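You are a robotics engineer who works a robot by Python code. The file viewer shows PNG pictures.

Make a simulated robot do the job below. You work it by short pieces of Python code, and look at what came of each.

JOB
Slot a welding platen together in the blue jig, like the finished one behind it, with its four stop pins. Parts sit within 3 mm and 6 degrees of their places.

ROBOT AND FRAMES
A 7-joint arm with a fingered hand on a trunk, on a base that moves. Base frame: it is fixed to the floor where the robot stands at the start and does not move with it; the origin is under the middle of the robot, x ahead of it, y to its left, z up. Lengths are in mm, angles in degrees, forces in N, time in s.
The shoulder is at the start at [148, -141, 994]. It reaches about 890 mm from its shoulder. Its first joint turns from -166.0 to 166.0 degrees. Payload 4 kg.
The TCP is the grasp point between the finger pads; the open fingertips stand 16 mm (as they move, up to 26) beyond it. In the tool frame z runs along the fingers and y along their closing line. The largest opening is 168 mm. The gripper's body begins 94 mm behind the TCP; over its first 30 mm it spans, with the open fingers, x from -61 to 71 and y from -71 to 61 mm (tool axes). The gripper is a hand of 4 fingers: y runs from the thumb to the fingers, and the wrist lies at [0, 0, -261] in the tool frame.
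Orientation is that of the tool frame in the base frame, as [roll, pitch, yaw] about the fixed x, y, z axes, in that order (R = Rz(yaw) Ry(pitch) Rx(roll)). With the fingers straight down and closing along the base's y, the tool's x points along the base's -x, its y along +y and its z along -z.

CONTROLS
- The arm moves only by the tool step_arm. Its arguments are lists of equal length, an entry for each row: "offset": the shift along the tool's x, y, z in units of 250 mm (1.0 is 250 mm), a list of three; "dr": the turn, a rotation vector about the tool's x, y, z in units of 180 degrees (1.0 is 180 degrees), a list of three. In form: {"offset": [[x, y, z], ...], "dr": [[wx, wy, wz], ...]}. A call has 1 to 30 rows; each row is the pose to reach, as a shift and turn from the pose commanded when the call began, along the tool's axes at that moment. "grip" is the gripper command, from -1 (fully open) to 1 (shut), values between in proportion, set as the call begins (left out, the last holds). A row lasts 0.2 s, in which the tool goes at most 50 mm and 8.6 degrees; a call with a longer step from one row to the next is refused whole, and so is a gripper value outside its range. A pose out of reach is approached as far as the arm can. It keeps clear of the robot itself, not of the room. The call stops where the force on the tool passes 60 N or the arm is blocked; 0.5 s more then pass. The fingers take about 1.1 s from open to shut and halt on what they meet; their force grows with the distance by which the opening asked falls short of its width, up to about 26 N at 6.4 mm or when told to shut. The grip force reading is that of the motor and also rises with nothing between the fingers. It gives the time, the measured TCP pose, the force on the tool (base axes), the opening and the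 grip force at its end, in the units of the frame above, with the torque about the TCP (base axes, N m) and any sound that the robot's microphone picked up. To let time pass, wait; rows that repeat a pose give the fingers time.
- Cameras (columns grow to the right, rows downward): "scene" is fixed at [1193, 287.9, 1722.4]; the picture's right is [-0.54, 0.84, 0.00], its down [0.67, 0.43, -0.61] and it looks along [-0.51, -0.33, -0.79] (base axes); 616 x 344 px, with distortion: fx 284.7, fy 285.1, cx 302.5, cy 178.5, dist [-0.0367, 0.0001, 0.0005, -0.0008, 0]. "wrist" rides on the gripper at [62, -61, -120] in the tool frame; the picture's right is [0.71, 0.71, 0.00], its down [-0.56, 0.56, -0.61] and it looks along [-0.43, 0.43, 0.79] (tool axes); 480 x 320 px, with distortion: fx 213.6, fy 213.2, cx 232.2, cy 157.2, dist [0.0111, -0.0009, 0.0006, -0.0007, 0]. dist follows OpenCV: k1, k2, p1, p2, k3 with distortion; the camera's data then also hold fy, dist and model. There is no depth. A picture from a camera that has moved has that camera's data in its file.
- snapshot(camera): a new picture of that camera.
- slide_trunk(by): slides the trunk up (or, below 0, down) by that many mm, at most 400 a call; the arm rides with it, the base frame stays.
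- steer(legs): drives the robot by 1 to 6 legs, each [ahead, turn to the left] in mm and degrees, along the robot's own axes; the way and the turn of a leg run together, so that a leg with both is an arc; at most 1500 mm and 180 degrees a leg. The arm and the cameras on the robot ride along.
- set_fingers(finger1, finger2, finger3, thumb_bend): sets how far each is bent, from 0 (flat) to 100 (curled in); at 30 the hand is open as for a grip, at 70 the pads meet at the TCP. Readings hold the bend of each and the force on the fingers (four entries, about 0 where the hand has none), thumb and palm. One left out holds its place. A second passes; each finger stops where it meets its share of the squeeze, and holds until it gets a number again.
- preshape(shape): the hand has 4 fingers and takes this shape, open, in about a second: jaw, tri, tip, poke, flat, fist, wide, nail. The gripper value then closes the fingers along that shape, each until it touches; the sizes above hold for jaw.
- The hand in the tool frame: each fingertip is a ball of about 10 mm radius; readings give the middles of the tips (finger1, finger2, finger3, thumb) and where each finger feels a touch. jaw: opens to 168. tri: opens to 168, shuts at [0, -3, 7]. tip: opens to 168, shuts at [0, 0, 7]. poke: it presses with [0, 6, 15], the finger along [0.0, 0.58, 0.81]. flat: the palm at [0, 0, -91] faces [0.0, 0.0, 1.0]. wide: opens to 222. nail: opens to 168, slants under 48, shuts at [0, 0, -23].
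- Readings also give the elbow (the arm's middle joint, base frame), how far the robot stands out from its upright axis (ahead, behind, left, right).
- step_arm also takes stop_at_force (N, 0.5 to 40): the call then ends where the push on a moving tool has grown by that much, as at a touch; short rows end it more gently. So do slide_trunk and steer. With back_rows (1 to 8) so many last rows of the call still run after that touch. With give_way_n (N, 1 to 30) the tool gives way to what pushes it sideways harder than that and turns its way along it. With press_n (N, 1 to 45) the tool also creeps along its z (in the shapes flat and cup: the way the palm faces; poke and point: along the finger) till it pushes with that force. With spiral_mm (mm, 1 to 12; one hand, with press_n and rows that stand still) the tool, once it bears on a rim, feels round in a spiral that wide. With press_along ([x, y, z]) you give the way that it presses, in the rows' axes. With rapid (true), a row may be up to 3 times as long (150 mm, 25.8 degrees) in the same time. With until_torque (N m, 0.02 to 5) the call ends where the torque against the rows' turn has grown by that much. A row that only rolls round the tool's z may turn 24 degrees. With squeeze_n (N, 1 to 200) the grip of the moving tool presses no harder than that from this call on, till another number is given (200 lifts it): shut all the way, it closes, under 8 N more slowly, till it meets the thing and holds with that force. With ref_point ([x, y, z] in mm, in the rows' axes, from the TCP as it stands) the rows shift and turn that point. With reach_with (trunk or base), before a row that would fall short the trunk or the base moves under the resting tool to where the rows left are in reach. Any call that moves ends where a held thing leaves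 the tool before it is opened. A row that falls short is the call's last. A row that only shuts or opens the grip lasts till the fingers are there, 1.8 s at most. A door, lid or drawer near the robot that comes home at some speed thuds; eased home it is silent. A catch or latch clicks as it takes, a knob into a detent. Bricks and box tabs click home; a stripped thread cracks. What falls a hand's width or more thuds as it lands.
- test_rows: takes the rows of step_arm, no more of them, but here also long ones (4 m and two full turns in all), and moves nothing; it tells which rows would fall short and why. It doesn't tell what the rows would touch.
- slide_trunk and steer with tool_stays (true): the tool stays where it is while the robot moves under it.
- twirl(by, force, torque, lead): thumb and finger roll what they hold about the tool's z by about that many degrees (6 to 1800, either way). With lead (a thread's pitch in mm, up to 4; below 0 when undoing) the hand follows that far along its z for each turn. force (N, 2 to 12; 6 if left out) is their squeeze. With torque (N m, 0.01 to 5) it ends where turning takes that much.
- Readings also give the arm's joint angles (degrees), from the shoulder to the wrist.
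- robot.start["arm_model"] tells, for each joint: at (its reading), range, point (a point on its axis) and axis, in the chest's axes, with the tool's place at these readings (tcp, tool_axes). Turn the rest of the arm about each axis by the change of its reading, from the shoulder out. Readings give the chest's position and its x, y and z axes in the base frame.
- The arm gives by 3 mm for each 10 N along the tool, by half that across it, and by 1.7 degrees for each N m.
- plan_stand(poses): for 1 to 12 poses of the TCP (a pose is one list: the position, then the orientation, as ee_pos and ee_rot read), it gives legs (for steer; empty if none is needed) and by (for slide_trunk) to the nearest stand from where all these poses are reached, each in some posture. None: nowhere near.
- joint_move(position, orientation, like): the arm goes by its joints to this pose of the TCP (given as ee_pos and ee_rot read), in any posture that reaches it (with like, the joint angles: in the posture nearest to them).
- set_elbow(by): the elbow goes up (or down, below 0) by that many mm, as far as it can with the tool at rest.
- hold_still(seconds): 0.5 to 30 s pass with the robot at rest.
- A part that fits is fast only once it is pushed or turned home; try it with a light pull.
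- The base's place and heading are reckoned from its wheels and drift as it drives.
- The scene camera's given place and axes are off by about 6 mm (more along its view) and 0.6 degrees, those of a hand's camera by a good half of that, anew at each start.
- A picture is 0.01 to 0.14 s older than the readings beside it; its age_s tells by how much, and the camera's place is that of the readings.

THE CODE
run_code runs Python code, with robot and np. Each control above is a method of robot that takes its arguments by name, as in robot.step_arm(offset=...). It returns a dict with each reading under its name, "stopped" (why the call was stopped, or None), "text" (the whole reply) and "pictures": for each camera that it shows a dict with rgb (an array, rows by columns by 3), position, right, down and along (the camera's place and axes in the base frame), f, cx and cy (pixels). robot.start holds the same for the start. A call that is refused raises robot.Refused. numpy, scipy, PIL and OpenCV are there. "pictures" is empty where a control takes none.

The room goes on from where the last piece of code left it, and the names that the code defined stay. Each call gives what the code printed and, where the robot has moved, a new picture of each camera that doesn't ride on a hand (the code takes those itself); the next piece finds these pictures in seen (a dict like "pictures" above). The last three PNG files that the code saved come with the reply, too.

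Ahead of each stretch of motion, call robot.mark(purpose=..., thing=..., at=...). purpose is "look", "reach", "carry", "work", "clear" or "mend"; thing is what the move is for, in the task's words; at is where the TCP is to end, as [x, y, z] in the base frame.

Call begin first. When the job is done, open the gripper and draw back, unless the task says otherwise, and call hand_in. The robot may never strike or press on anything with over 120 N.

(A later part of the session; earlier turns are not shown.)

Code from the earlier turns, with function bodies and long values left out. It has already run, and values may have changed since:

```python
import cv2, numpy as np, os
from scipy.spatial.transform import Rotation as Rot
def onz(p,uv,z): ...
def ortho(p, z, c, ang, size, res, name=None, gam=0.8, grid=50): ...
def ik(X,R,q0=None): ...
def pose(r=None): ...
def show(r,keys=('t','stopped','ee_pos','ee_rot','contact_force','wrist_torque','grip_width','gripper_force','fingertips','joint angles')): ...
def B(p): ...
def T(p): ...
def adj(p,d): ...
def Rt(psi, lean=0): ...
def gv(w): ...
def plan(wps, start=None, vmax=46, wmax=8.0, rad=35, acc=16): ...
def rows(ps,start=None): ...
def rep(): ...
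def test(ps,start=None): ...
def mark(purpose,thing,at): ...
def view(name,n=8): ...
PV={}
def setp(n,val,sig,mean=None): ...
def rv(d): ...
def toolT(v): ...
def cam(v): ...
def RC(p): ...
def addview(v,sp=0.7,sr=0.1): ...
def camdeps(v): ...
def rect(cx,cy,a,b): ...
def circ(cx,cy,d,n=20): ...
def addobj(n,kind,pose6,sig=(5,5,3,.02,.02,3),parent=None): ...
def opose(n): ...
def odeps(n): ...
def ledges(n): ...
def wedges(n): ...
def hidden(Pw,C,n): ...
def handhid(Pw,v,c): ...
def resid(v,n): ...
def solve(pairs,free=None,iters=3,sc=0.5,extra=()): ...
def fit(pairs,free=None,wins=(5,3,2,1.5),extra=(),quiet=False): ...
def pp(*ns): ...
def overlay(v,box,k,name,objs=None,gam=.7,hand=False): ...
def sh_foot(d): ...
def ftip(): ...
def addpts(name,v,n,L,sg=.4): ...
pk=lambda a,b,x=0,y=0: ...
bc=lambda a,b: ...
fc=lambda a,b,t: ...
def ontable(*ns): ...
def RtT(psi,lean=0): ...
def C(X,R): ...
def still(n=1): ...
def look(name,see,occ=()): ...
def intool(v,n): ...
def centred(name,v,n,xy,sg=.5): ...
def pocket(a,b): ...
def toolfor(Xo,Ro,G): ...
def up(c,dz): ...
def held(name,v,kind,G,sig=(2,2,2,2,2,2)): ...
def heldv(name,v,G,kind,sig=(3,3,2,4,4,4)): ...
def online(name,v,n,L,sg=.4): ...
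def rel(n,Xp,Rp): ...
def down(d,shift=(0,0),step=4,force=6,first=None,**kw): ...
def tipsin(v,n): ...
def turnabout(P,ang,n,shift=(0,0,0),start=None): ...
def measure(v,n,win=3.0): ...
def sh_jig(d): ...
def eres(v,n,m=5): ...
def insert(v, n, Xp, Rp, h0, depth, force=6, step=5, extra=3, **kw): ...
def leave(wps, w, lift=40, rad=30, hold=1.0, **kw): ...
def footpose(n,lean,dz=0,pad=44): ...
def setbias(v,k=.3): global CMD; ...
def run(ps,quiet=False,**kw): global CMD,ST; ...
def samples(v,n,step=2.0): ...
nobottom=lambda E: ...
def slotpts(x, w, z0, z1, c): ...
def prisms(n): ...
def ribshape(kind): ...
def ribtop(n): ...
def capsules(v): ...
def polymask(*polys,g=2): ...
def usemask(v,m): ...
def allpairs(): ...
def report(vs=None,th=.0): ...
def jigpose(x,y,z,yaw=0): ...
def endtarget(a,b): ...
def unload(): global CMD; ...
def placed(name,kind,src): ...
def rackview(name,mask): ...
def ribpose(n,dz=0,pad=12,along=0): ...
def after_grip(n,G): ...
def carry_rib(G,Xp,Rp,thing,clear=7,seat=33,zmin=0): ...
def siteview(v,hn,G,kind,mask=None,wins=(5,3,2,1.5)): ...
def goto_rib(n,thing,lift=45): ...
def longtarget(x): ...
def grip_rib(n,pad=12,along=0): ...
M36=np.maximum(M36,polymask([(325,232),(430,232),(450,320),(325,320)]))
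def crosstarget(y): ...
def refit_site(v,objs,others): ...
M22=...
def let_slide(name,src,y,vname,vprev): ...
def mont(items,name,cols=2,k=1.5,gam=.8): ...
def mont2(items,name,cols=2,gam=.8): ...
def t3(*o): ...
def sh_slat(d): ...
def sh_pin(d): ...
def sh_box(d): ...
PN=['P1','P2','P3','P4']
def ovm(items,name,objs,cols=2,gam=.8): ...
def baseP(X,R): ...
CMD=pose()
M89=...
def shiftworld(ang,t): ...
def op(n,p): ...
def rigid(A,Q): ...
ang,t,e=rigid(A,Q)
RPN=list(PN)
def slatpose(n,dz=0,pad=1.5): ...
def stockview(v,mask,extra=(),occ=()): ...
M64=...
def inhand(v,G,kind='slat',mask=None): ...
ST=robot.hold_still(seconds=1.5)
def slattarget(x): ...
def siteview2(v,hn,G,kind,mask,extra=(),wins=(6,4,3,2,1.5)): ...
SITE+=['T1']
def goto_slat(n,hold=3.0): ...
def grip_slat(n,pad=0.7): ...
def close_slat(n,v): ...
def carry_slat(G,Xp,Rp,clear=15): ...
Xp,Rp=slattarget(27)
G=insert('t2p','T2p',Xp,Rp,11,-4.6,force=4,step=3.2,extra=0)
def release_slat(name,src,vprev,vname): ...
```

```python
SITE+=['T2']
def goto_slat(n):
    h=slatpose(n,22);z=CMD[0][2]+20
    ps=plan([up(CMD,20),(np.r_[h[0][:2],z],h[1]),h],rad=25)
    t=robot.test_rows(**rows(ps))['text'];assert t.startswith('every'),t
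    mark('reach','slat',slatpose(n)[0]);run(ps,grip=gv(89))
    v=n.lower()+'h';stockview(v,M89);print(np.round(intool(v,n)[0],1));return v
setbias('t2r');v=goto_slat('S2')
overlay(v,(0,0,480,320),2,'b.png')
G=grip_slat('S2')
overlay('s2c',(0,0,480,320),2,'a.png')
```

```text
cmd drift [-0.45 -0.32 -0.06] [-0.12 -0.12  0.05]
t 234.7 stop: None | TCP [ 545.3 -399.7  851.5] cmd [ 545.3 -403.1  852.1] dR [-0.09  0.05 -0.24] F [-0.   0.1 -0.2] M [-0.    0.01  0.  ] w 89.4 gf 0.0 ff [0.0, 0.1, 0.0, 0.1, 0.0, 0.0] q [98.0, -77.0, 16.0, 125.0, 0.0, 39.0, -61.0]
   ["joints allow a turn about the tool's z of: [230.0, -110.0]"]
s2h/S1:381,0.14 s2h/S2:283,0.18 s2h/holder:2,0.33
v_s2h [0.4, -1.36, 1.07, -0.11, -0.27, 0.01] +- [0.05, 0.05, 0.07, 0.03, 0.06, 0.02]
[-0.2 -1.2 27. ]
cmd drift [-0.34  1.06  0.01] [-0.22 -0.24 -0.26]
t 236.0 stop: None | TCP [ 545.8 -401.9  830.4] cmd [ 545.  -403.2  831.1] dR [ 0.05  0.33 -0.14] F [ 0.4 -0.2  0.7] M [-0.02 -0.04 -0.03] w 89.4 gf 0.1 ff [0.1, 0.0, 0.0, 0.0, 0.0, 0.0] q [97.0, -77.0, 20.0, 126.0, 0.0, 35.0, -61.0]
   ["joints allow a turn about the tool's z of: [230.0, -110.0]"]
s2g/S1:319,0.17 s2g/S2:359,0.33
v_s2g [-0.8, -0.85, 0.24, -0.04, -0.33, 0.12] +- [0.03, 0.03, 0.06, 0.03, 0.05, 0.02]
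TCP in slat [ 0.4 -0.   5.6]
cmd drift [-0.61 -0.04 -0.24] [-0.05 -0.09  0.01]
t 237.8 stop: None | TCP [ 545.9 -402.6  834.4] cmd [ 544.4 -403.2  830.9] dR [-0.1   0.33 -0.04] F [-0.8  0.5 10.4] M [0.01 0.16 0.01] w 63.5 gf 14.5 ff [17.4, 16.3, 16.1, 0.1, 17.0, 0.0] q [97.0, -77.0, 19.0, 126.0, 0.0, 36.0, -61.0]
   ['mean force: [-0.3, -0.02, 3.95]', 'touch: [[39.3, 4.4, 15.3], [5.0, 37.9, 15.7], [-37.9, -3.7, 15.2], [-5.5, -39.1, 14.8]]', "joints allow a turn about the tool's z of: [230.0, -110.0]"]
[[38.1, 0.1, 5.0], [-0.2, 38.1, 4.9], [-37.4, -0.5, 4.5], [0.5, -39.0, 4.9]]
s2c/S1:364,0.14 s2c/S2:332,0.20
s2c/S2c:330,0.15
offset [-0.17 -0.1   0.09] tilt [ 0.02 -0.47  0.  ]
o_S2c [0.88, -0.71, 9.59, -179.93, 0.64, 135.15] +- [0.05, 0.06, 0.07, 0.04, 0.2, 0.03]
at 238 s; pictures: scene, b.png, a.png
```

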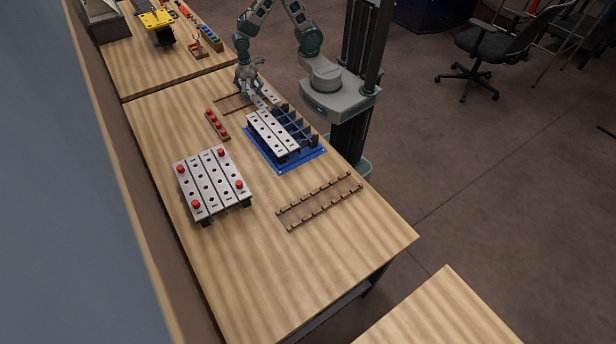

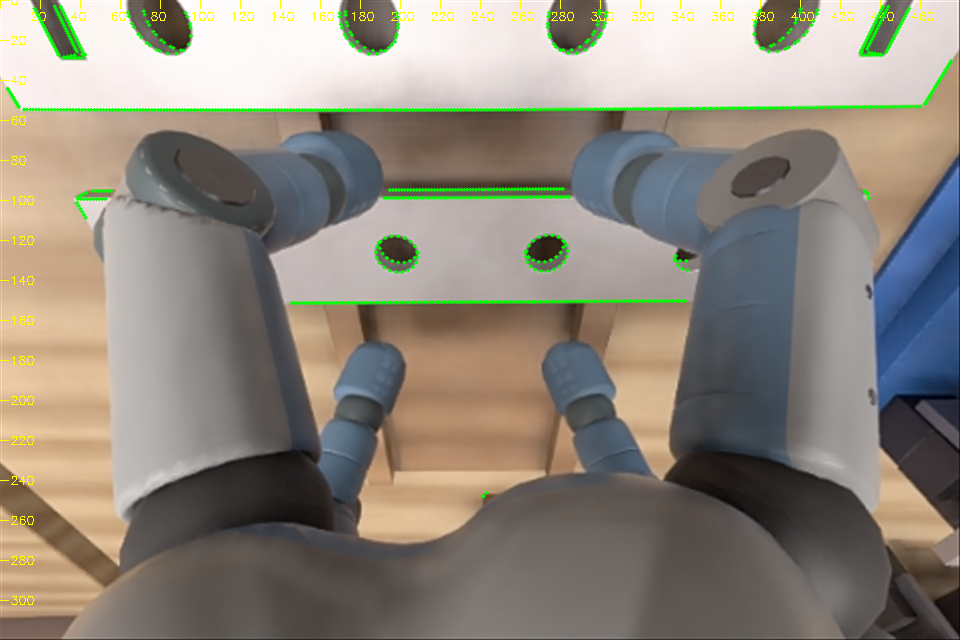

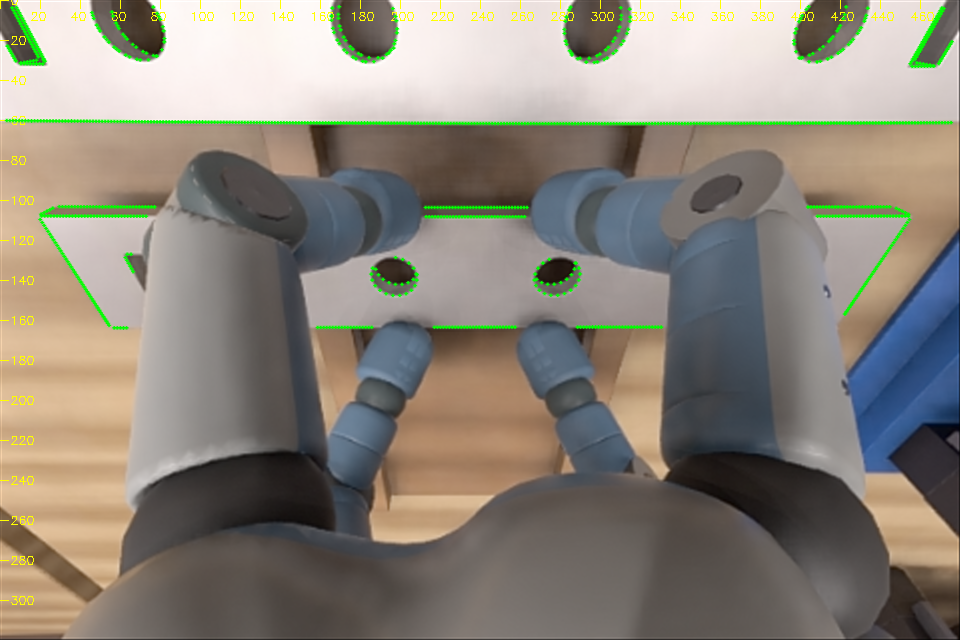

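```python
Xp,Rp=slattarget(-27);G=carry_slat(G,Xp,Rp)
siteview2('t3p','T3p',G,'slat',M64);rel('T3p',Xp,Rp)
overlay('t3p',(0,0,480,320),3,'a.png')
```

```text
t 241.4 stop: None | TCP [536.3 -41.6 916.4] cmd [534.7 -43.5 915.1] dR [-0.05  0.05 -0.37] F [ 0.2  0.4 -8.6] M [ 0.02  0.01 -0.02] w 62.8 gf 14.2 ff [11.1, 11.3, 10.7, 0.0, 10.9, 0.0] q [66.0, -111.0, 10.0, 118.0, -1.0, 53.0, 6.0]
   ['touch: [[39.2, 5.1, 16.1], [4.9, 38.8, 15.8], [-39.6, -4.5, 15.3], [-4.6, -39.7, 16.0]]', "joints allow a turn about the tool's z of: [170.0, -180.0]"]
t3p/T3p:317,0.10
t3p/jig:68,0.32 t3p/A2:54,0.07 t3p/A4:52,0.33 t3p/E1:113,0.17 t3p/E2:104,0.14 t3p/L3:256,0.19 t3p/C1:84,0.10 t3p/C2:35,0.31 t3p/C3:86,0.68 t3p/T1:127,0.25 t3p/T2:54,0.12
v_t3p [-0.59, -1.86, 0.6, 0.08, 0.04, 0.19] +- [0.04, 0.06, 0.04, 0.03, 0.03, 0.02]
o_T3p [0.69, -0.54, 10.93, -180.09, 0.69, 135.11] +- [0.05, 0.06, 0.07, 0.04, 0.22, 0.03]
offset [ 0.48 -0.5  16.3 ] tilt [-0.07  0.16 -0.2 ]
at 241 s; pictures: scene, a.png
```

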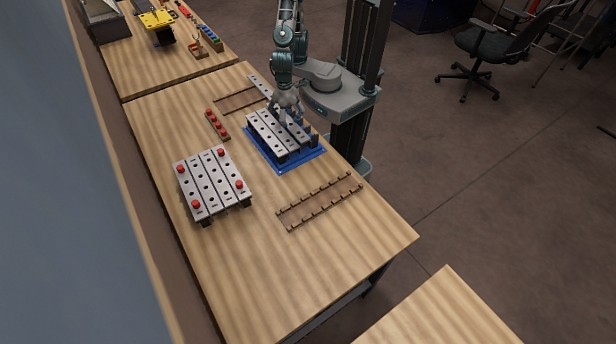

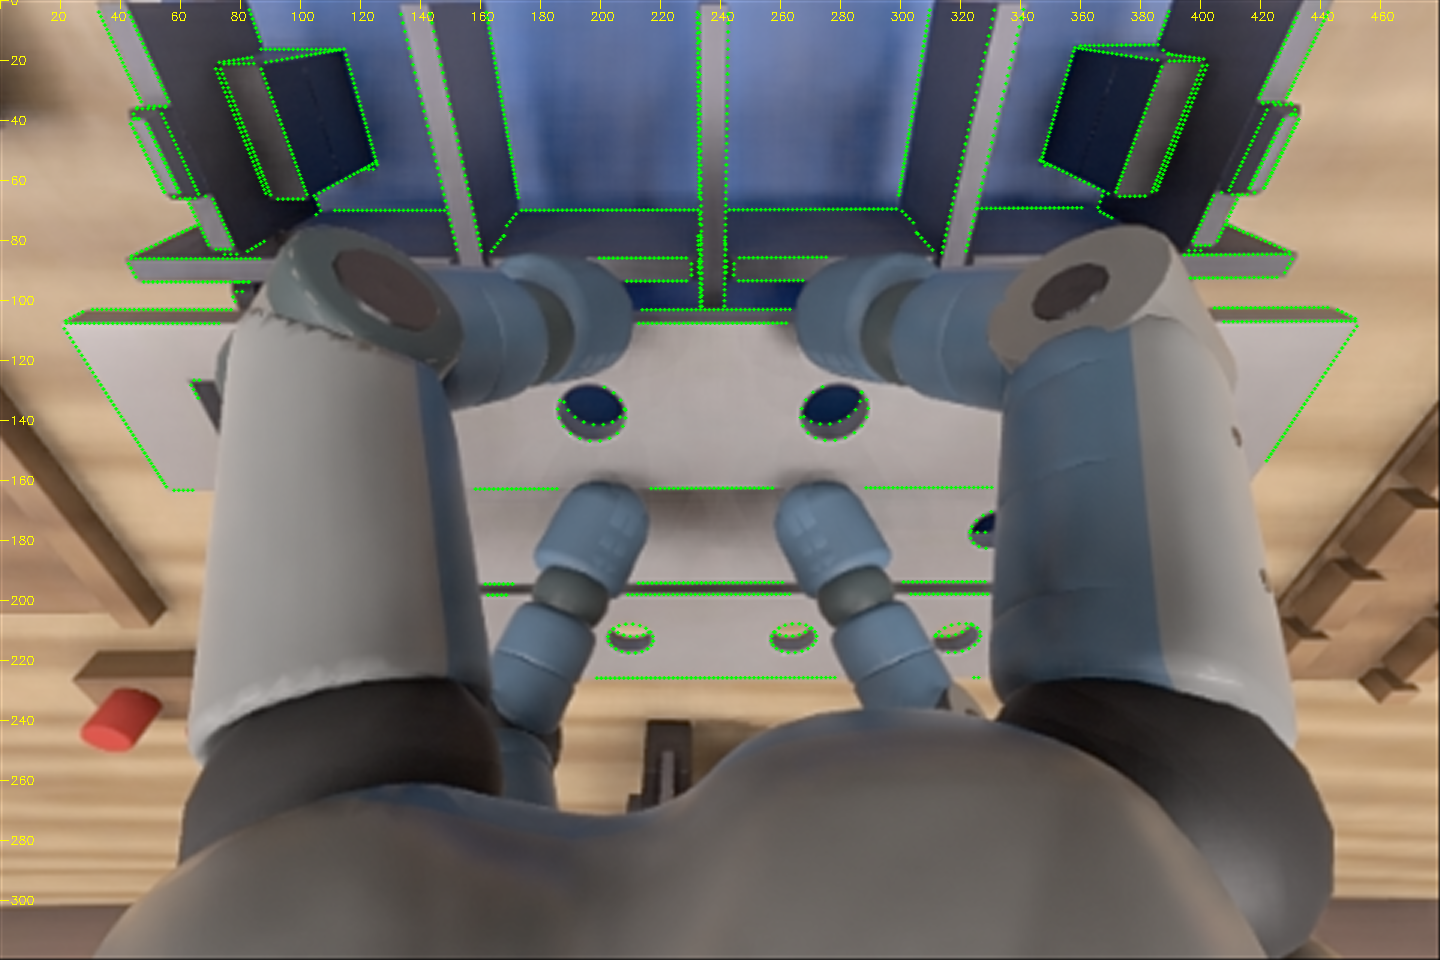

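```python
G=insert('t3p','T3p',Xp,Rp,11,-4.5,force=4,step=3.2,extra=0)
siteview2('t3s','T3s',G,'slat',M64);rel('T3s',Xp,Rp)
e=opose('T3s')[0]-Xp
if e[2]<6 and np.abs(e[:2]).max()<1.3: release_slat('T3','T3s','t3s','t3r')
else: overlay('t3s',(0,0,480,320),3,'a.png')
```

```text
cmd drift [ 0.26 -0.51  1.17] [ 0.04  0.13 -0.23]
t 242.8 stop: None | TCP [534.7 -41.6 903.4] cmd [534.4 -43.5 904.5] dR [-0.14  0.17 -0.21] F [ 0.1 -0.3 -7.6] M [-0.06  0.01 -0.05] w 62.8 gf 14.3 ff [11.4, 11.6, 10.8, 0.0, 11.4, 0.0] q [66.0, -111.0, 12.0, 119.0, -1.0, 50.0, 5.0]
   ['touch: [[38.9, 4.5, 16.1], [5.0, 39.0, 16.1], [-38.7, -5.5, 15.7], [-4.8, -39.6, 15.8]]', "joints allow a turn about the tool's z of: [170.0, -180.0]"]
seat expected at TCP z 904.5
t3s/T3s:320,0.09
t3s/jig:72,0.32 t3s/A2:59,0.13 t3s/A4:57,0.37 t3s/E1:126,0.15 t3s/E2:124,0.14 t3s/L2:7,0.74 t3s/L3:250,0.14 t3s/C1:82,0.09 t3s/C2:35,0.47 t3s/C3:83,0.77 t3s/T1:111,0.22 t3s/T2:105,0.26
v_t3s [-0.29, -1.73, 0.85, 0.1, 0.03, 0.23] +- [0.04, 0.05, 0.04, 0.03, 0.03, 0.01]
o_T3s [0.69, -0.53, 10.94, 179.87, 0.95, 135.12] +- [0.05, 0.06, 0.07, 0.04, 0.22, 0.03]
offset [-0.04 -0.26  4.21] tilt [-0.05 -0.13  0.24]
cmd drift [-0.02 -0.26 -0.28] [0.01 0.22 0.09]
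t 243.7 stop: None | TCP [534.5 -42.1 908. ] cmd [534.4 -43.8 908.2] dR [-0.    0.11 -0.04] F [-0.8  0.2 -0.7] M [0.01 0.   0.02] w 89.3 gf 0.1 ff [0.0, 0.1, 0.0, 0.0, 0.1, 0.1] q [66.0, -111.0, 11.0, 118.0, -1.0, 51.0, 5.0]
   ["joints allow a turn about the tool's z of: [170.0, -180.0]"]
T3 [-2.711e+01 -3.400e-01  7.230e+01 -4.000e-02 -1.300e-01  1.500e-01]
t3r/jig:71,0.29 t3r/A2:51,0.10 t3r/A4:45,0.39 t3r/E1:95,0.18 t3r/E2:102,0.16 t3r/L2:91,0.07 t3r/L3:166,0.17 t3r/C1:68,0.18 t3r/C2:35,0.24 t3r/C3:66,0.84 t3r/T1:137,0.24 t3r/T2:279,0.22
t3r/T3:296,0.14
v_t3r [-0.69, -1.44, 0.55, 0.02, 0.01, 0.09] +- [0.04, 0.05, 0.04, 0.03, 0.03, 0.02]
o_T3 [-27.09, -0.0, 68.09, 0.07, -0.31, -0.08] +- [0.06, 0.06, 0.09, 0.05, 0.23, 0.04]
at 244 s; pictures: scene, a.png
```

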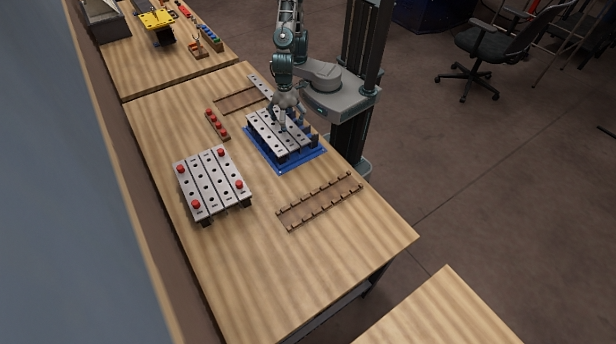

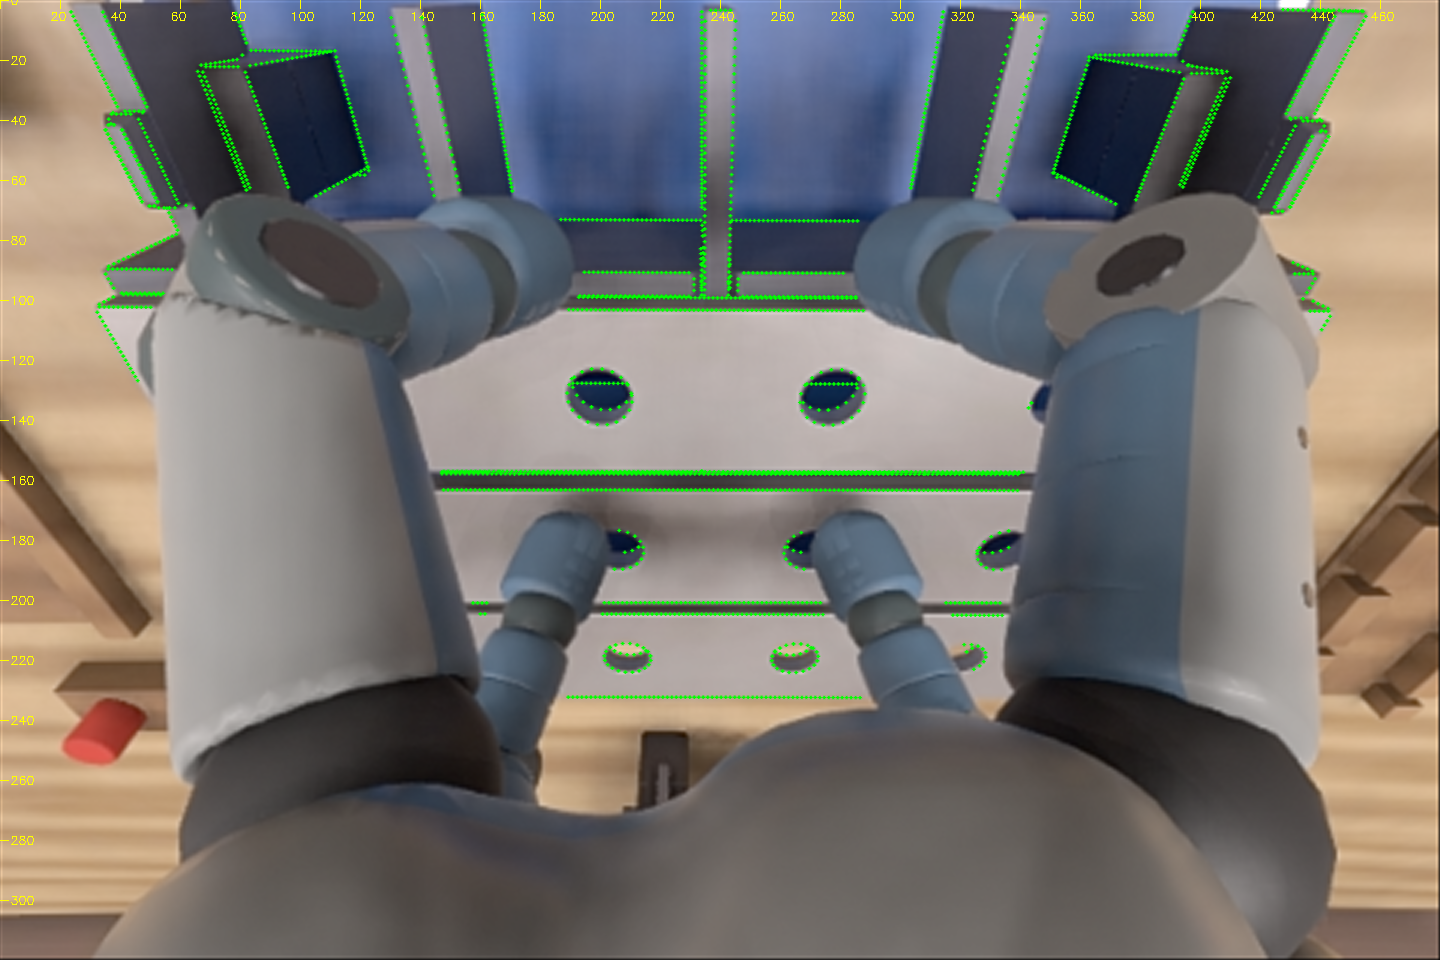

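```python
SITE+=['T3']
setbias('t3r');v=goto_slat('S1')
overlay(v,(0,0,480,320),2,'b.png')
```

```text
cmd drift [-0.35 -0.66 -0.07] [-0.    0.12  0.09]
t 246.7 stop: None | TCP [ 469.2 -403.2  851.6] cmd [ 468.  -404.6  851.9] dR [0.14 0.23 0.08] F [ 0.5  0.6 -0.2] M [-0.    0.03 -0.01] w 89.6 gf 0.0 ff [0.1, 0.0, 0.0, 0.1, 0.0, 0.1] q [107.0, -82.0, 8.0, 137.0, 0.0, 35.0, -65.0]
   ["joints allow a turn about the tool's z of: [240.0, -100.0]"]
s1h/S1:279,0.11
v_s1h [-0.32, -1.12, 0.06, -0.09, 0.14, -0.03] +- [0.1, 0.08, 0.11, 0.06, 0.15, 0.04]
[ 0.9 -0.6 26. ]
at 247 s; pictures: scene, b.png
```

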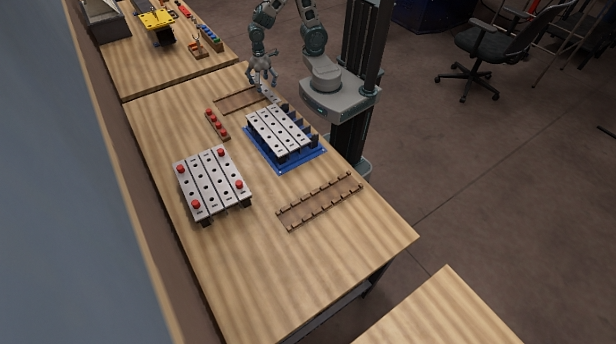

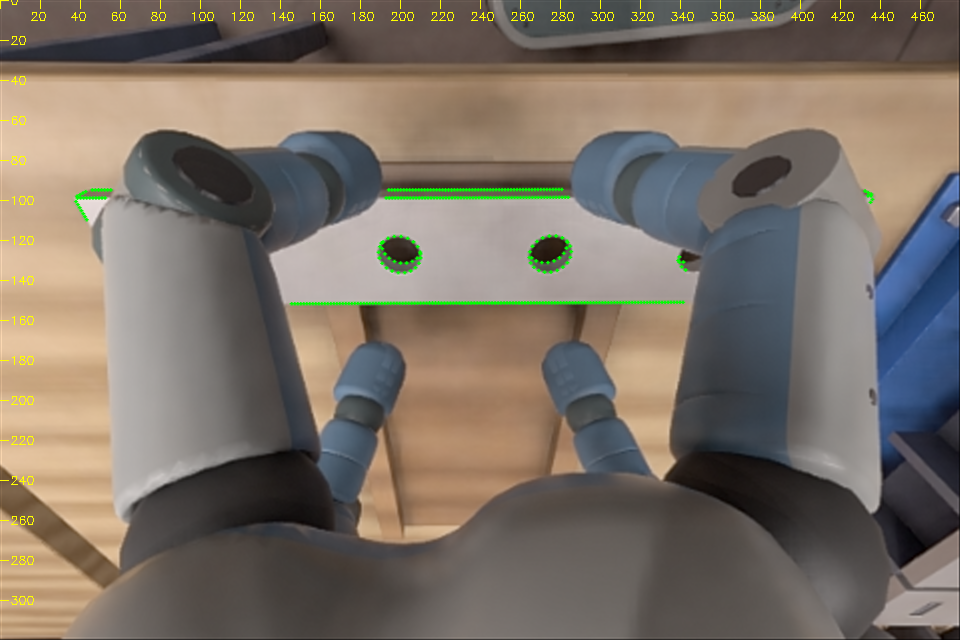

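```python
G=grip_slat('S1')
assert 9.0<G[0][2]<10.3 and min(np.array(ST['finger forces'])[[0,1,2,4]])>9
Xp,Rp=slattarget(-81);G=carry_slat(G,Xp,Rp)
siteview2('t4p','T4p',G,'slat',M64);rel('T4p',Xp,Rp)
overlay('t4p',(0,0,480,320),3,'a.png')
```

```text
cmd drift [ 0.18 -0.23 -0.99] [0.01 0.32 0.07]
t 248.0 stop: None | TCP [ 469.7 -400.6  831.1] cmd [ 468.  -404.6  830.7] dR [-0.13 -0.06 -0.04] F [-0.3 -0.7 -0.2] M [-0.02  0.04  0.01] w 89.6 gf 0.1 ff [0.0, 0.0, 0.0, 0.0, 0.0, 0.0] q [111.0, -88.0, 14.0, 135.0, 0.0, 31.0, -64.0]
   ["joints allow a turn about the tool's z of: [240.0, -100.0]"]
s1g/S1:357,0.15
v_s1g [-0.05, -1.59, 0.02, -0.06, 0.09, 0.04] +- [0.06, 0.05, 0.07, 0.04, 0.14, 0.03]
TCP in slat [1.9 1.9 5.7]
cmd drift [ 0.88  1.88 -0.13] [-0.23 -0.01  0.06]
t 249.9 stop: None | TCP [ 468.4 -400.9  834.4] cmd [ 468.9 -402.7  830.6] dR [-0.13 -0.2   0.06] F [-2.   0.6 11.2] M [0.02 0.04 0.03] w 63.5 gf 14.5 ff [17.4, 15.1, 14.5, 0.0, 15.9, 0.1] q [111.0, -88.0, 13.0, 135.0, 0.0, 32.0, -64.0]
   ['mean force: [-1.0, 0.66, 4.06]', 'touch: [[39.0, 3.2, 15.1], [5.2, 37.7, 14.2], [-38.1, -4.9, 15.0], [-3.7, -39.0, 15.4]]', "joints allow a turn about the tool's z of: [240.0, -100.0]"]
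[[38.1, 0.3, 5.0], [0.0, 36.7, 4.8], [-36.9, 0.7, 4.8], [-0.4, -38.8, 4.4]]
s1c/S1:331,0.09
s1c/S1c:331,0.10
offset [-0. -0.  0.] tilt [ 0.   -0.13  0.  ]
o_S1c [-0.5, -2.08, 9.81, -179.73, -0.15, 134.97] +- [0.05, 0.05, 0.06, 0.04, 0.21, 0.03]
t 253.5 stop: None | TCP [481.2 -41.8 915.1] cmd [480.5 -42.7 915.1] dR [-0.09 -0.13 -0.05] F [-0.8  1.3 -8.6] M [-0.01 -0.01  0.  ] w 61.9 gf 13.9 ff [10.3, 10.2, 10.1, 0.0, 10.1, 0.0] q [64.0, -120.0, 3.0, 127.0, 1.0, 50.0, 14.0]
   ['touch: [[39.6, 4.3, 15.2], [4.5, 39.5, 15.4], [-38.7, -5.1, 15.3], [-4.8, -40.3, 16.1]]', "joints allow a turn about the tool's z of: [160.0, -190.0]"]
t4p/T4p:308,0.13
t4p/jig:345,0.15 t4p/A2:2,0.51 t4p/E1:27,0.29 t4p/E2:8,0.22 t4p/C1:18,0.18 t4p/C2:25,0.38 t4p/C3:18,0.18 t4p/T1:83,0.49 t4p/T2:127,0.21 t4p/T3:55,0.03
v_t4p [-0.79, -1.44, 0.65, 0.01, 0.0, 0.21] +- [0.07, 0.1, 0.07, 0.04, 0.05, 0.03]
o_T4p [-0.75, -1.81, 11.48, -179.93, 0.35, 134.98] +- [0.05, 0.05, 0.07, 0.04, 0.21, 0.03]
offset [-1.000e-02 -9.800e-01  1.465e+01] tilt [-0.09 -0.63  0.13]
at 254 s; pictures: scene, a.png
```

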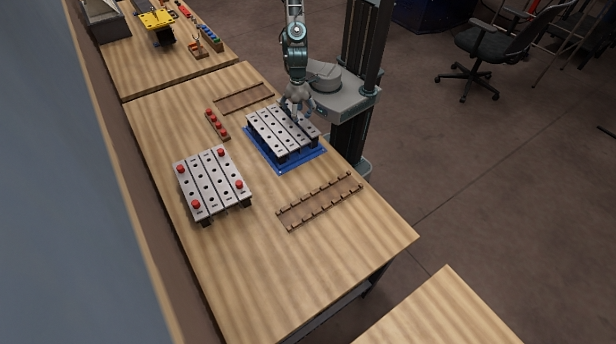

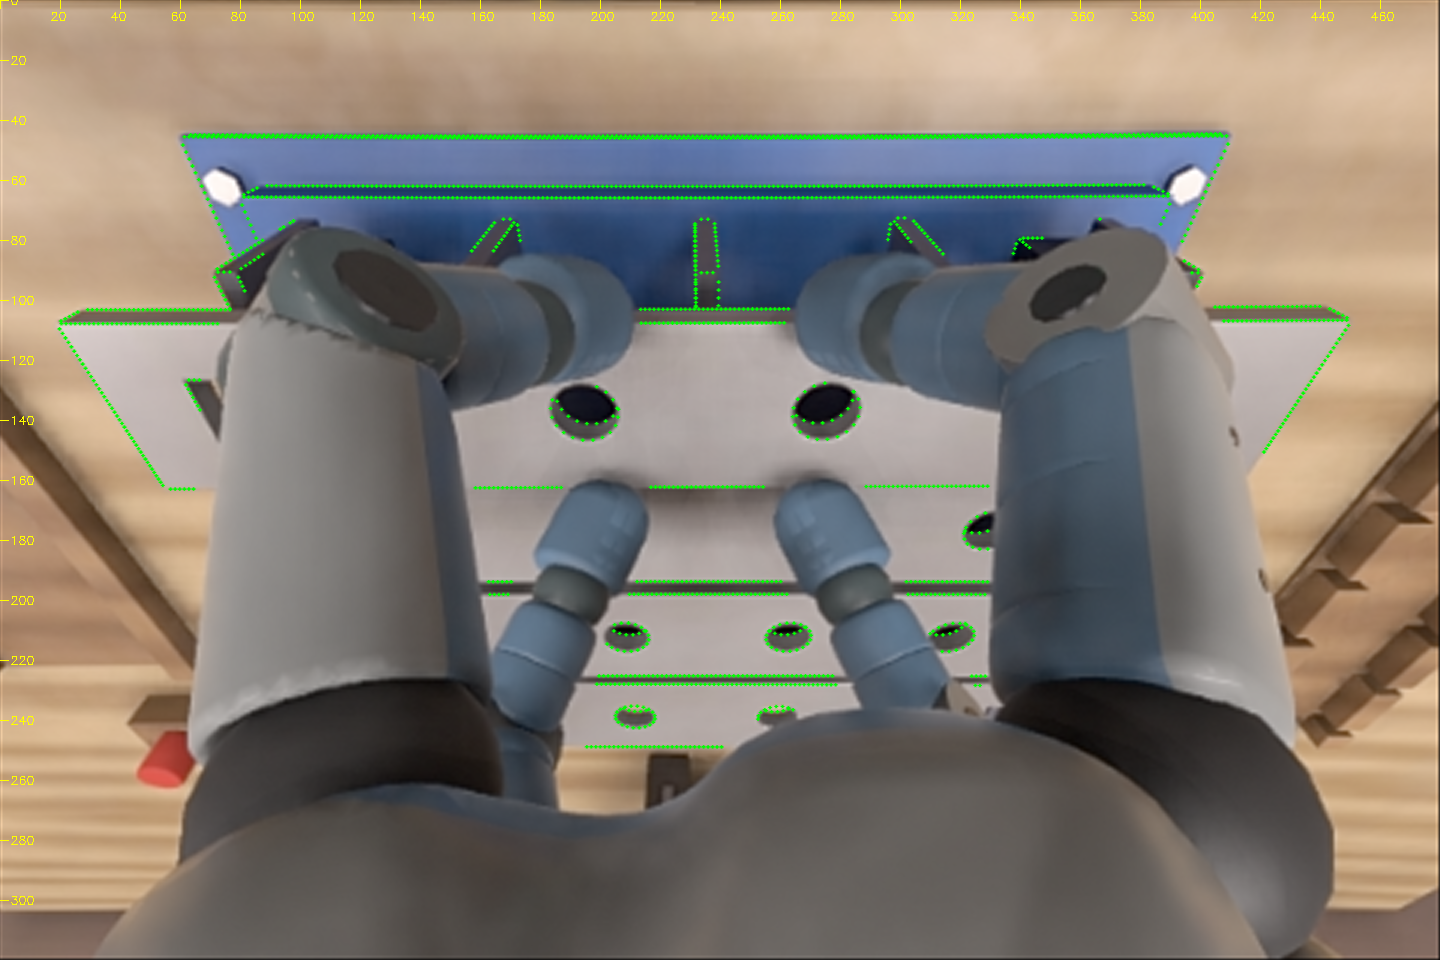

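```python
G=insert('t4p','T4p',Xp,Rp,11,-4.4,force=4,step=3.3,extra=0)
siteview2('t4s','T4s',G,'slat',M64);rel('T4s',Xp,Rp)
e=opose('T4s')[0]-Xp
if e[2]<6 and np.abs(e[:2]).max()<1.3: release_slat('T4','T4s','t4s','t4r')
else: overlay('t4s',(0,0,480,320),3,'a.png')
```

```text
cmd drift [-0.41 -1.02  0.09] [-0.12 -0.13  0.2 ]
t 255.0 stop: None | TCP [481.3 -40.4 905.7] cmd [480.2 -42.8 905. ] dR [ 0.12 -0.15  0.12] F [-0.3  0.1 -7.6] M [ 0.   -0.05  0.01] w 61.9 gf 14.3 ff [10.7, 10.5, 10.2, 0.0, 10.2, 0.1] q [64.0, -119.0, 5.0, 128.0, -0.0, 48.0, 14.0]
   ['touch: [[38.2, 5.2, 15.3], [4.5, 39.1, 15.9], [-38.6, -5.0, 16.3], [-4.7, -39.3, 15.6]]', "joints allow a turn about the tool's z of: [160.0, -190.0]"]
seat expected at TCP z 905.0
t4s/T4s:321,0.13
t4s/jig:353,0.12 t4s/E1:33,0.25 t4s/E2:12,0.08 t4s/L3:3,0.45 t4s/C1:11,0.10 t4s/C2:24,0.33 t4s/C3:7,0.55 t4s/T1:65,0.31 t4s/T2:125,0.21 t4s/T3:108,0.23
v_t4s [-0.99, -1.32, -0.07, -0.03, -0.06, 0.14] +- [0.05, 0.1, 0.07, 0.04, 0.04, 0.03]
o_T4s [-0.75, -1.8, 11.5, -179.94, 0.52, 134.99] +- [0.05, 0.06, 0.07, 0.04, 0.21, 0.03]
offset [-0.32  0.1   4.18] tilt [ 0.16 -0.39  0.12]
cmd drift [-0.37  0.06 -0.19] [ 0.09 -0.31  0.26]
t 256.0 stop: None | TCP [481.5 -41.7 908.9] cmd [479.9 -42.7 908.8] dR [ 0.1  -0.06  0.04] F [0.7 1.1 0.3] M [-0.05  0.01  0.01] w 88.6 gf 0.1 ff [0.0, 0.0, 0.1, 0.1, 0.0, 0.1] q [64.0, -119.0, 4.0, 127.0, -0.0, 49.0, 14.0]
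   ["joints allow a turn about the tool's z of: [160.0, -190.0]"]
T4 [-8.138e+01 -1.000e-01  7.228e+01  1.700e-01 -4.000e-01  3.000e-02]
t4r/jig:219,0.24 t4r/E2:1,0.60 t4r/L3:94,0.28 t4r/C1:2,1.32 t4r/C2:24,0.24 t4r/C3:1,0.06 t4r/T1:82,0.53 t4r/T2:138,0.20 t4r/T3:286,0.16
t4r/T4:303,0.13
v_t4r [-0.82, -1.11, 0.91, 0.03, -0.04, 0.15] +- [0.08, 0.1, 0.09, 0.05, 0.05, 0.04]
o_T4 [-81.05, 0.08, 68.04, 0.14, -0.22, -0.21] +- [0.06, 0.05, 0.09, 0.05, 0.23, 0.04]
at 256 s; pictures: scene, a.png
```

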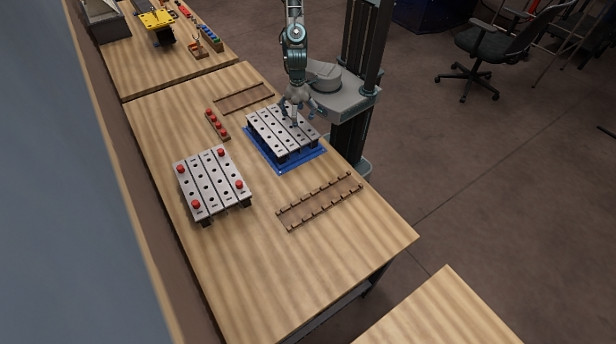

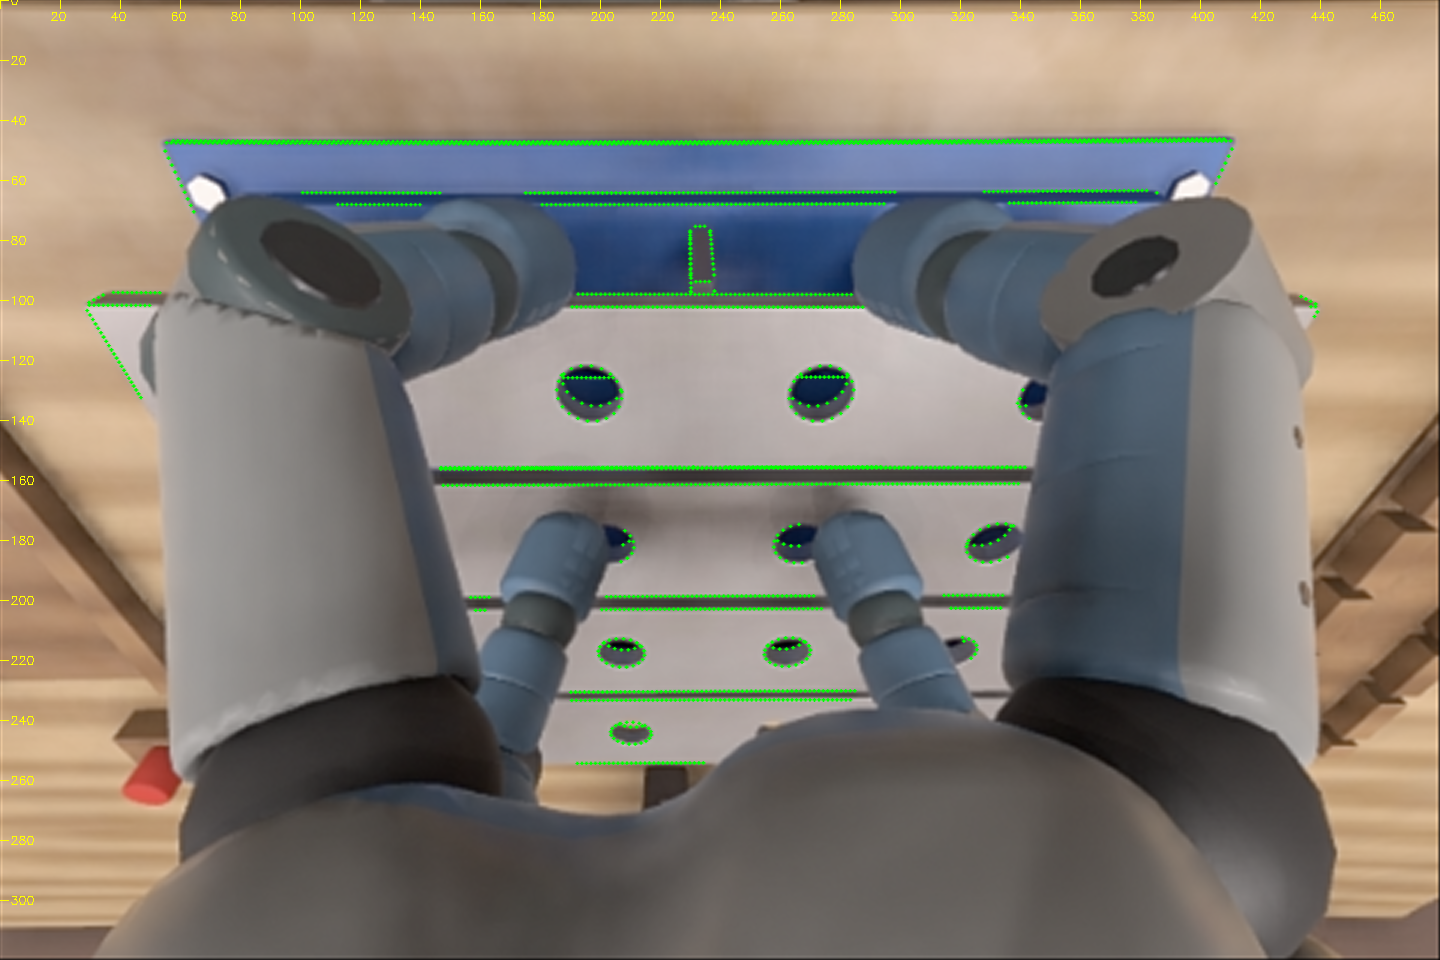

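```python
SITE+=['T4']
Rz=Rot.from_euler('z',ang,degrees=True).as_matrix();tw=t+[1,-.3,0]
def s0new(uv,z):return Rz@onz(cam('s0'),[uv],z)[0]+tw
cs=np.array([s0new(uv,886) for uv in[(221.8,143.3),(251.5,194),(194.7,221),(171.6,163)]]);print(np.round(cs));cm=cs.mean(0);print(np.round(cm))
for uv in[(219.8,150),(238.5,182),(194.5,201.7),(179.3,166.3)]:print('pin',np.round(s0new(uv,910)-cm))
for uv in[(226.8,164),(233,174.8),(208.3,159.3),(225.4,192.3)]:print('hole',np.round(s0new(uv,886)-cm))
for n in PN:print(n,np.round(PV['o_'+n],1))
ortho(cam('s0'),895,onz(cam('s0'),[(210,180)],895)[0],0,(300,380),3,'a.png');
```

```text
[[ 820.  -83.  886.]
 [ 829.  205.  886.]
 [1039.  200.  886.]
 [1027.  -92.  886.]]
[929.  58. 886.]
pin [-83. -87.  24.]
pin [-79.  93.  24.]
pin [83. 87. 24.]
pin [ 77. -93.  24.]
hole [-81. -28.   0.]
hole [-80.  33.   0.]
hole [-30. -89.   0.]
hole [-24.  91.   0.]
P1 [ 778.4 -194.8  823.2    0.     0.     1.1]
P2 [ 779.4 -250.6  823.     0.     0.     1.1]
P3 [ 780.  -306.8  823.5    0.     0.     1.1]
P4 [ 781.2 -362.8  823.2    0.     0.     1.1]
at 256 s; pictures: a.png
```

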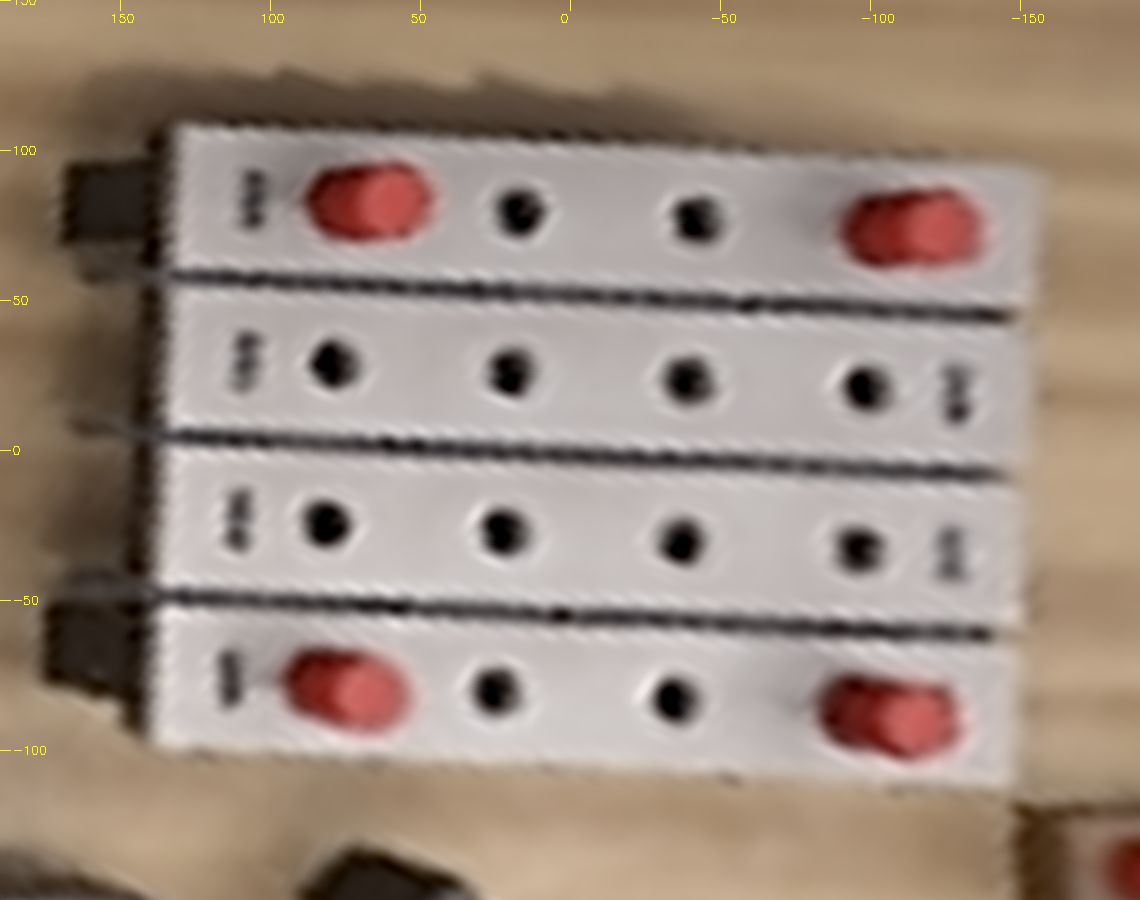

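```python
def pinpose(n,dz=0,pad=11):
    X,R=opose(n);return C(X+[1.0,0,PV['d_pin'][1]-pad+6.8+dz],RtT(1.1-45))
def goto_pin(n,lift=22):
    h=pinpose(n,30);z=CMD[0][2]+lift
    ps=plan([up(CMD,lift),(np.r_[h[0][:2],z],h[1]),h],rad=22)
    t=robot.test_rows(**rows(ps))['text'];assert t.startswith('every'),t
    mark('reach','stop pin',pinpose(n)[0]);run(ps,grip=gv(36))
    v=n.lower()+'h';stockview(v,M36,extra=['jig']+SITE);fit([(v,n)],free=['o_'+n],wins=(2,1.5));pp('o_'+n);print(np.round(intool(v,n)[0],1));return v
setbias('t4r');v=goto_pin('P1')
overlay(v,(0,0,480,320),3,'a.png')
```

```text
cmd drift [0.41 0.02 0.42] [ 0.1  -0.23  0.19]
t 259.0 stop: None | TCP [ 778.3 -195.3  872.6] cmd [ 779.4 -194.8  873. ] dR [ 0.2   0.27 -0.36] F [ 0.6 -0.3 -0.8] M [0.01 0.04 0.  ] w 36.5 gf 0.0 ff [0.0, 0.0, 0.1, 0.0, 0.0, 0.0] q [59.0, -65.0, 36.0, 88.0, -0.0, 56.0, -33.0]
   ["joints allow a turn about the tool's z of: [210.0, -140.0]"]
p1h/P1:21,0.22 p1h/P3:12,0.34 p1h/P4:36,0.25 p1h/holder:254,0.12
v_p1h [-0.01, -0.11, 0.69, -0.05, -0.22, -0.07] +- [0.18, 0.14, 0.27, 0.1, 0.13, 0.05]
p1h/P1:21,0.14
o_P1 [778.04, -194.68, 823.54, 0.0, 0.0, 1.06] +- [0.23, 0.13, 0.4, 0.02, 0.02, 0.01]
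[ 1.1  0.3 48.9]
at 259 s; pictures: scene, a.png
```

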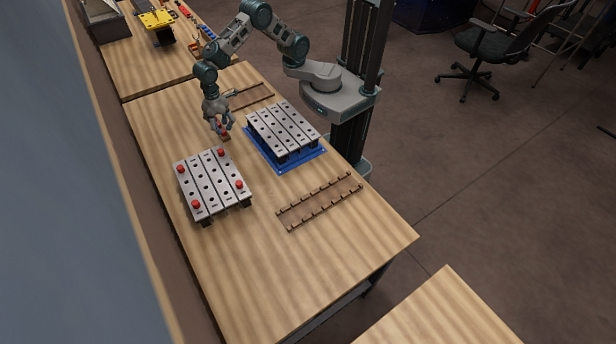

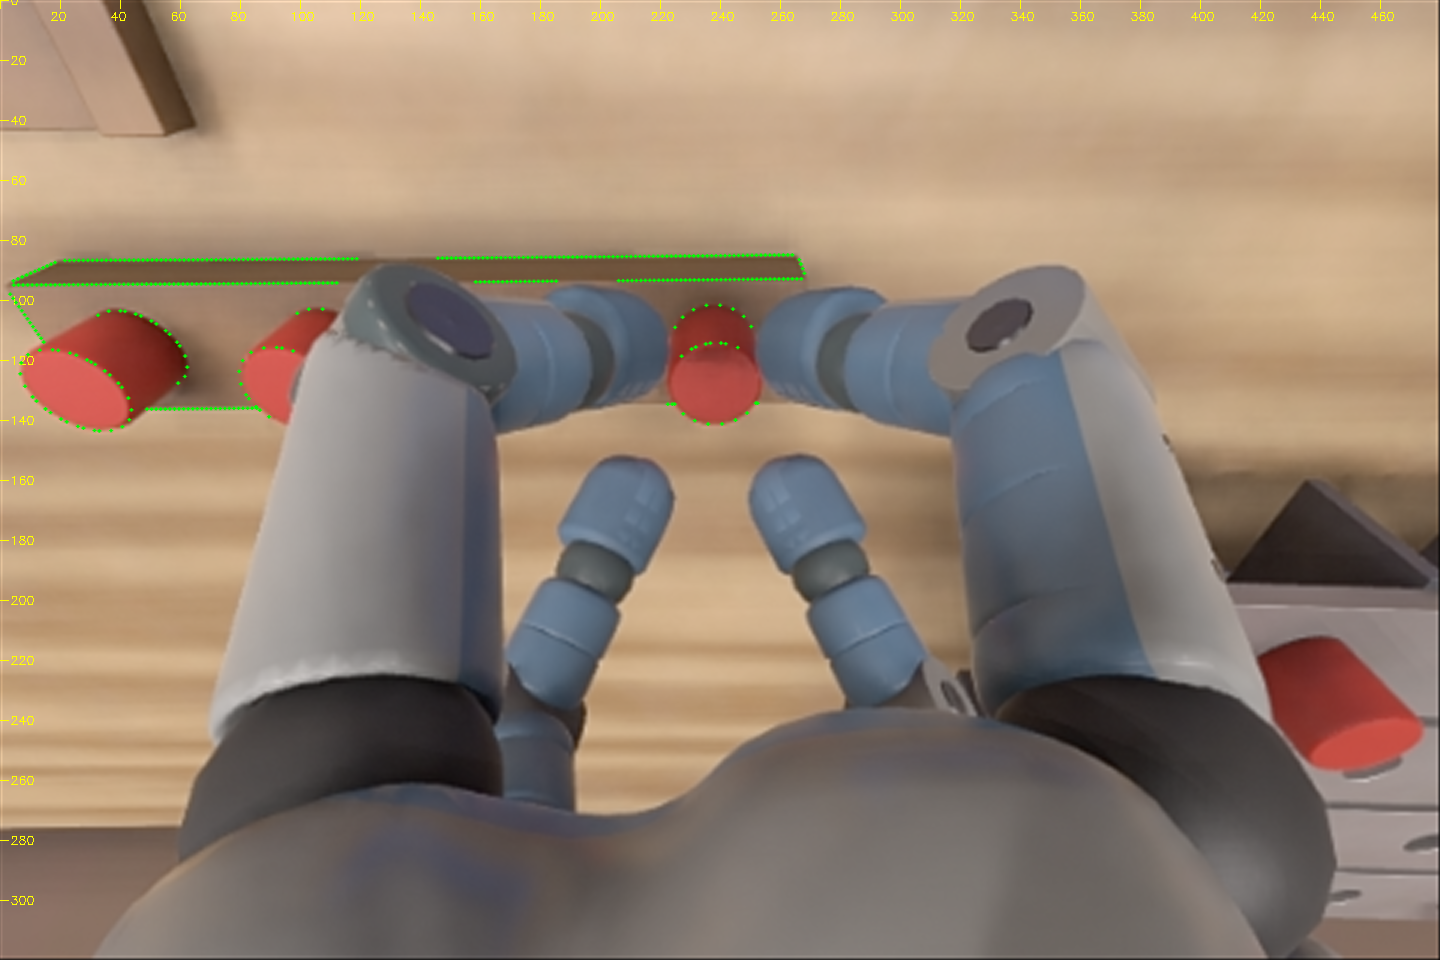

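```python
def grip_pin(n):
    v=n.lower()+'h';setbias(v)
    run(plan([pinpose(n,18),pinpose(n)],rad=8))
    v=n.lower()+'g';stockview(v,M36);G=intool(v,n);e=toolT(v)[0]-opose(n)[0];print('TCP over pin',np.round(e,1))
    assert abs(e[0]-1)<2.5 and abs(e[1])<2.5 and 18<e[2]<22
    setbias(v,0);run(still(2),grip=1,squeeze_n=10)
    if min(np.array(ST['finger forces'])[[0,1,2,4]])<5:run(still())
    print(ST['fingertips']);RPN.remove(n);return G
G=grip_pin('P1')
look('p1c',RPN+['holder','P1c']);heldv('P1c','p1c',G,'pin',(1,1,1,1,1,.01));usemask('p1c',M22)
overlay('p1c',(0,0,480,320),3,'a.png');mont2([('p1c',(190,90,290,190),9),('p1g',(190,90,290,190),9)],'b.png')
```

```text
cmd drift [-0.65 -1.01 -0.49] [ 0.17  0.01 -0.42]
t 259.9 stop: None | TCP [ 780.2 -192.8  843.2] cmd [ 779.  -194.7  843.3] dR [-0.1   0.08 -0.29] F [0.  0.2 0.4] M [-0.    0.01  0.02] w 36.5 gf 0.0 ff [0.1, 0.0, 0.1, 0.0, 0.1, 0.0] q [59.0, -66.0, 39.0, 89.0, 0.0, 52.0, -34.0]
   ["joints allow a turn about the tool's z of: [210.0, -140.0]"]
p1g/P1:23,0.38 p1g/P2:3,0.53 p1g/P3:26,0.27 p1g/P4:21,0.21 p1g/holder:186,0.14
v_p1g [-0.02, -1.12, 0.5, 0.02, -0.4, 0.02] +- [0.14, 0.08, 0.2, 0.08, 0.13, 0.06]
TCP over pin [ 1.4 -0.3 20.4]
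cmd drift [ 0.4  -0.34  0.66] [-0.05 -0.37 -0.24]
t 261.0 stop: None | TCP [ 779.  -193.2  844.5] cmd [ 779.4 -195.   844. ] dR [-0.03  0.01 -0.29] F [-0.3  0.4  0.5] M [-0.03 -0.01 -0.01] w 20.9 gf 6.9 ff [6.2, 6.2, 5.5, 0.1, 6.0, 0.0] q [59.0, -66.0, 39.0, 89.0, 0.0, 52.0, -34.0]
   ['mean force: [-0.28, 0.21, 0.46]', 'touch: [[12.7, 0.3, 7.4], [-0.3, 12.6, 6.7], [-12.3, -0.6, 7.1], [0.7, -13.4, 7.8]]', "joints allow a turn about the tool's z of: [210.0, -140.0]"]
[[21.1, -0.7, 7.0], [0.8, 19.9, 7.2], [-19.9, 0.3, 7.3], [-0.3, -19.9, 7.3]]
at 261 s; pictures: scene, a.png, b.png
```

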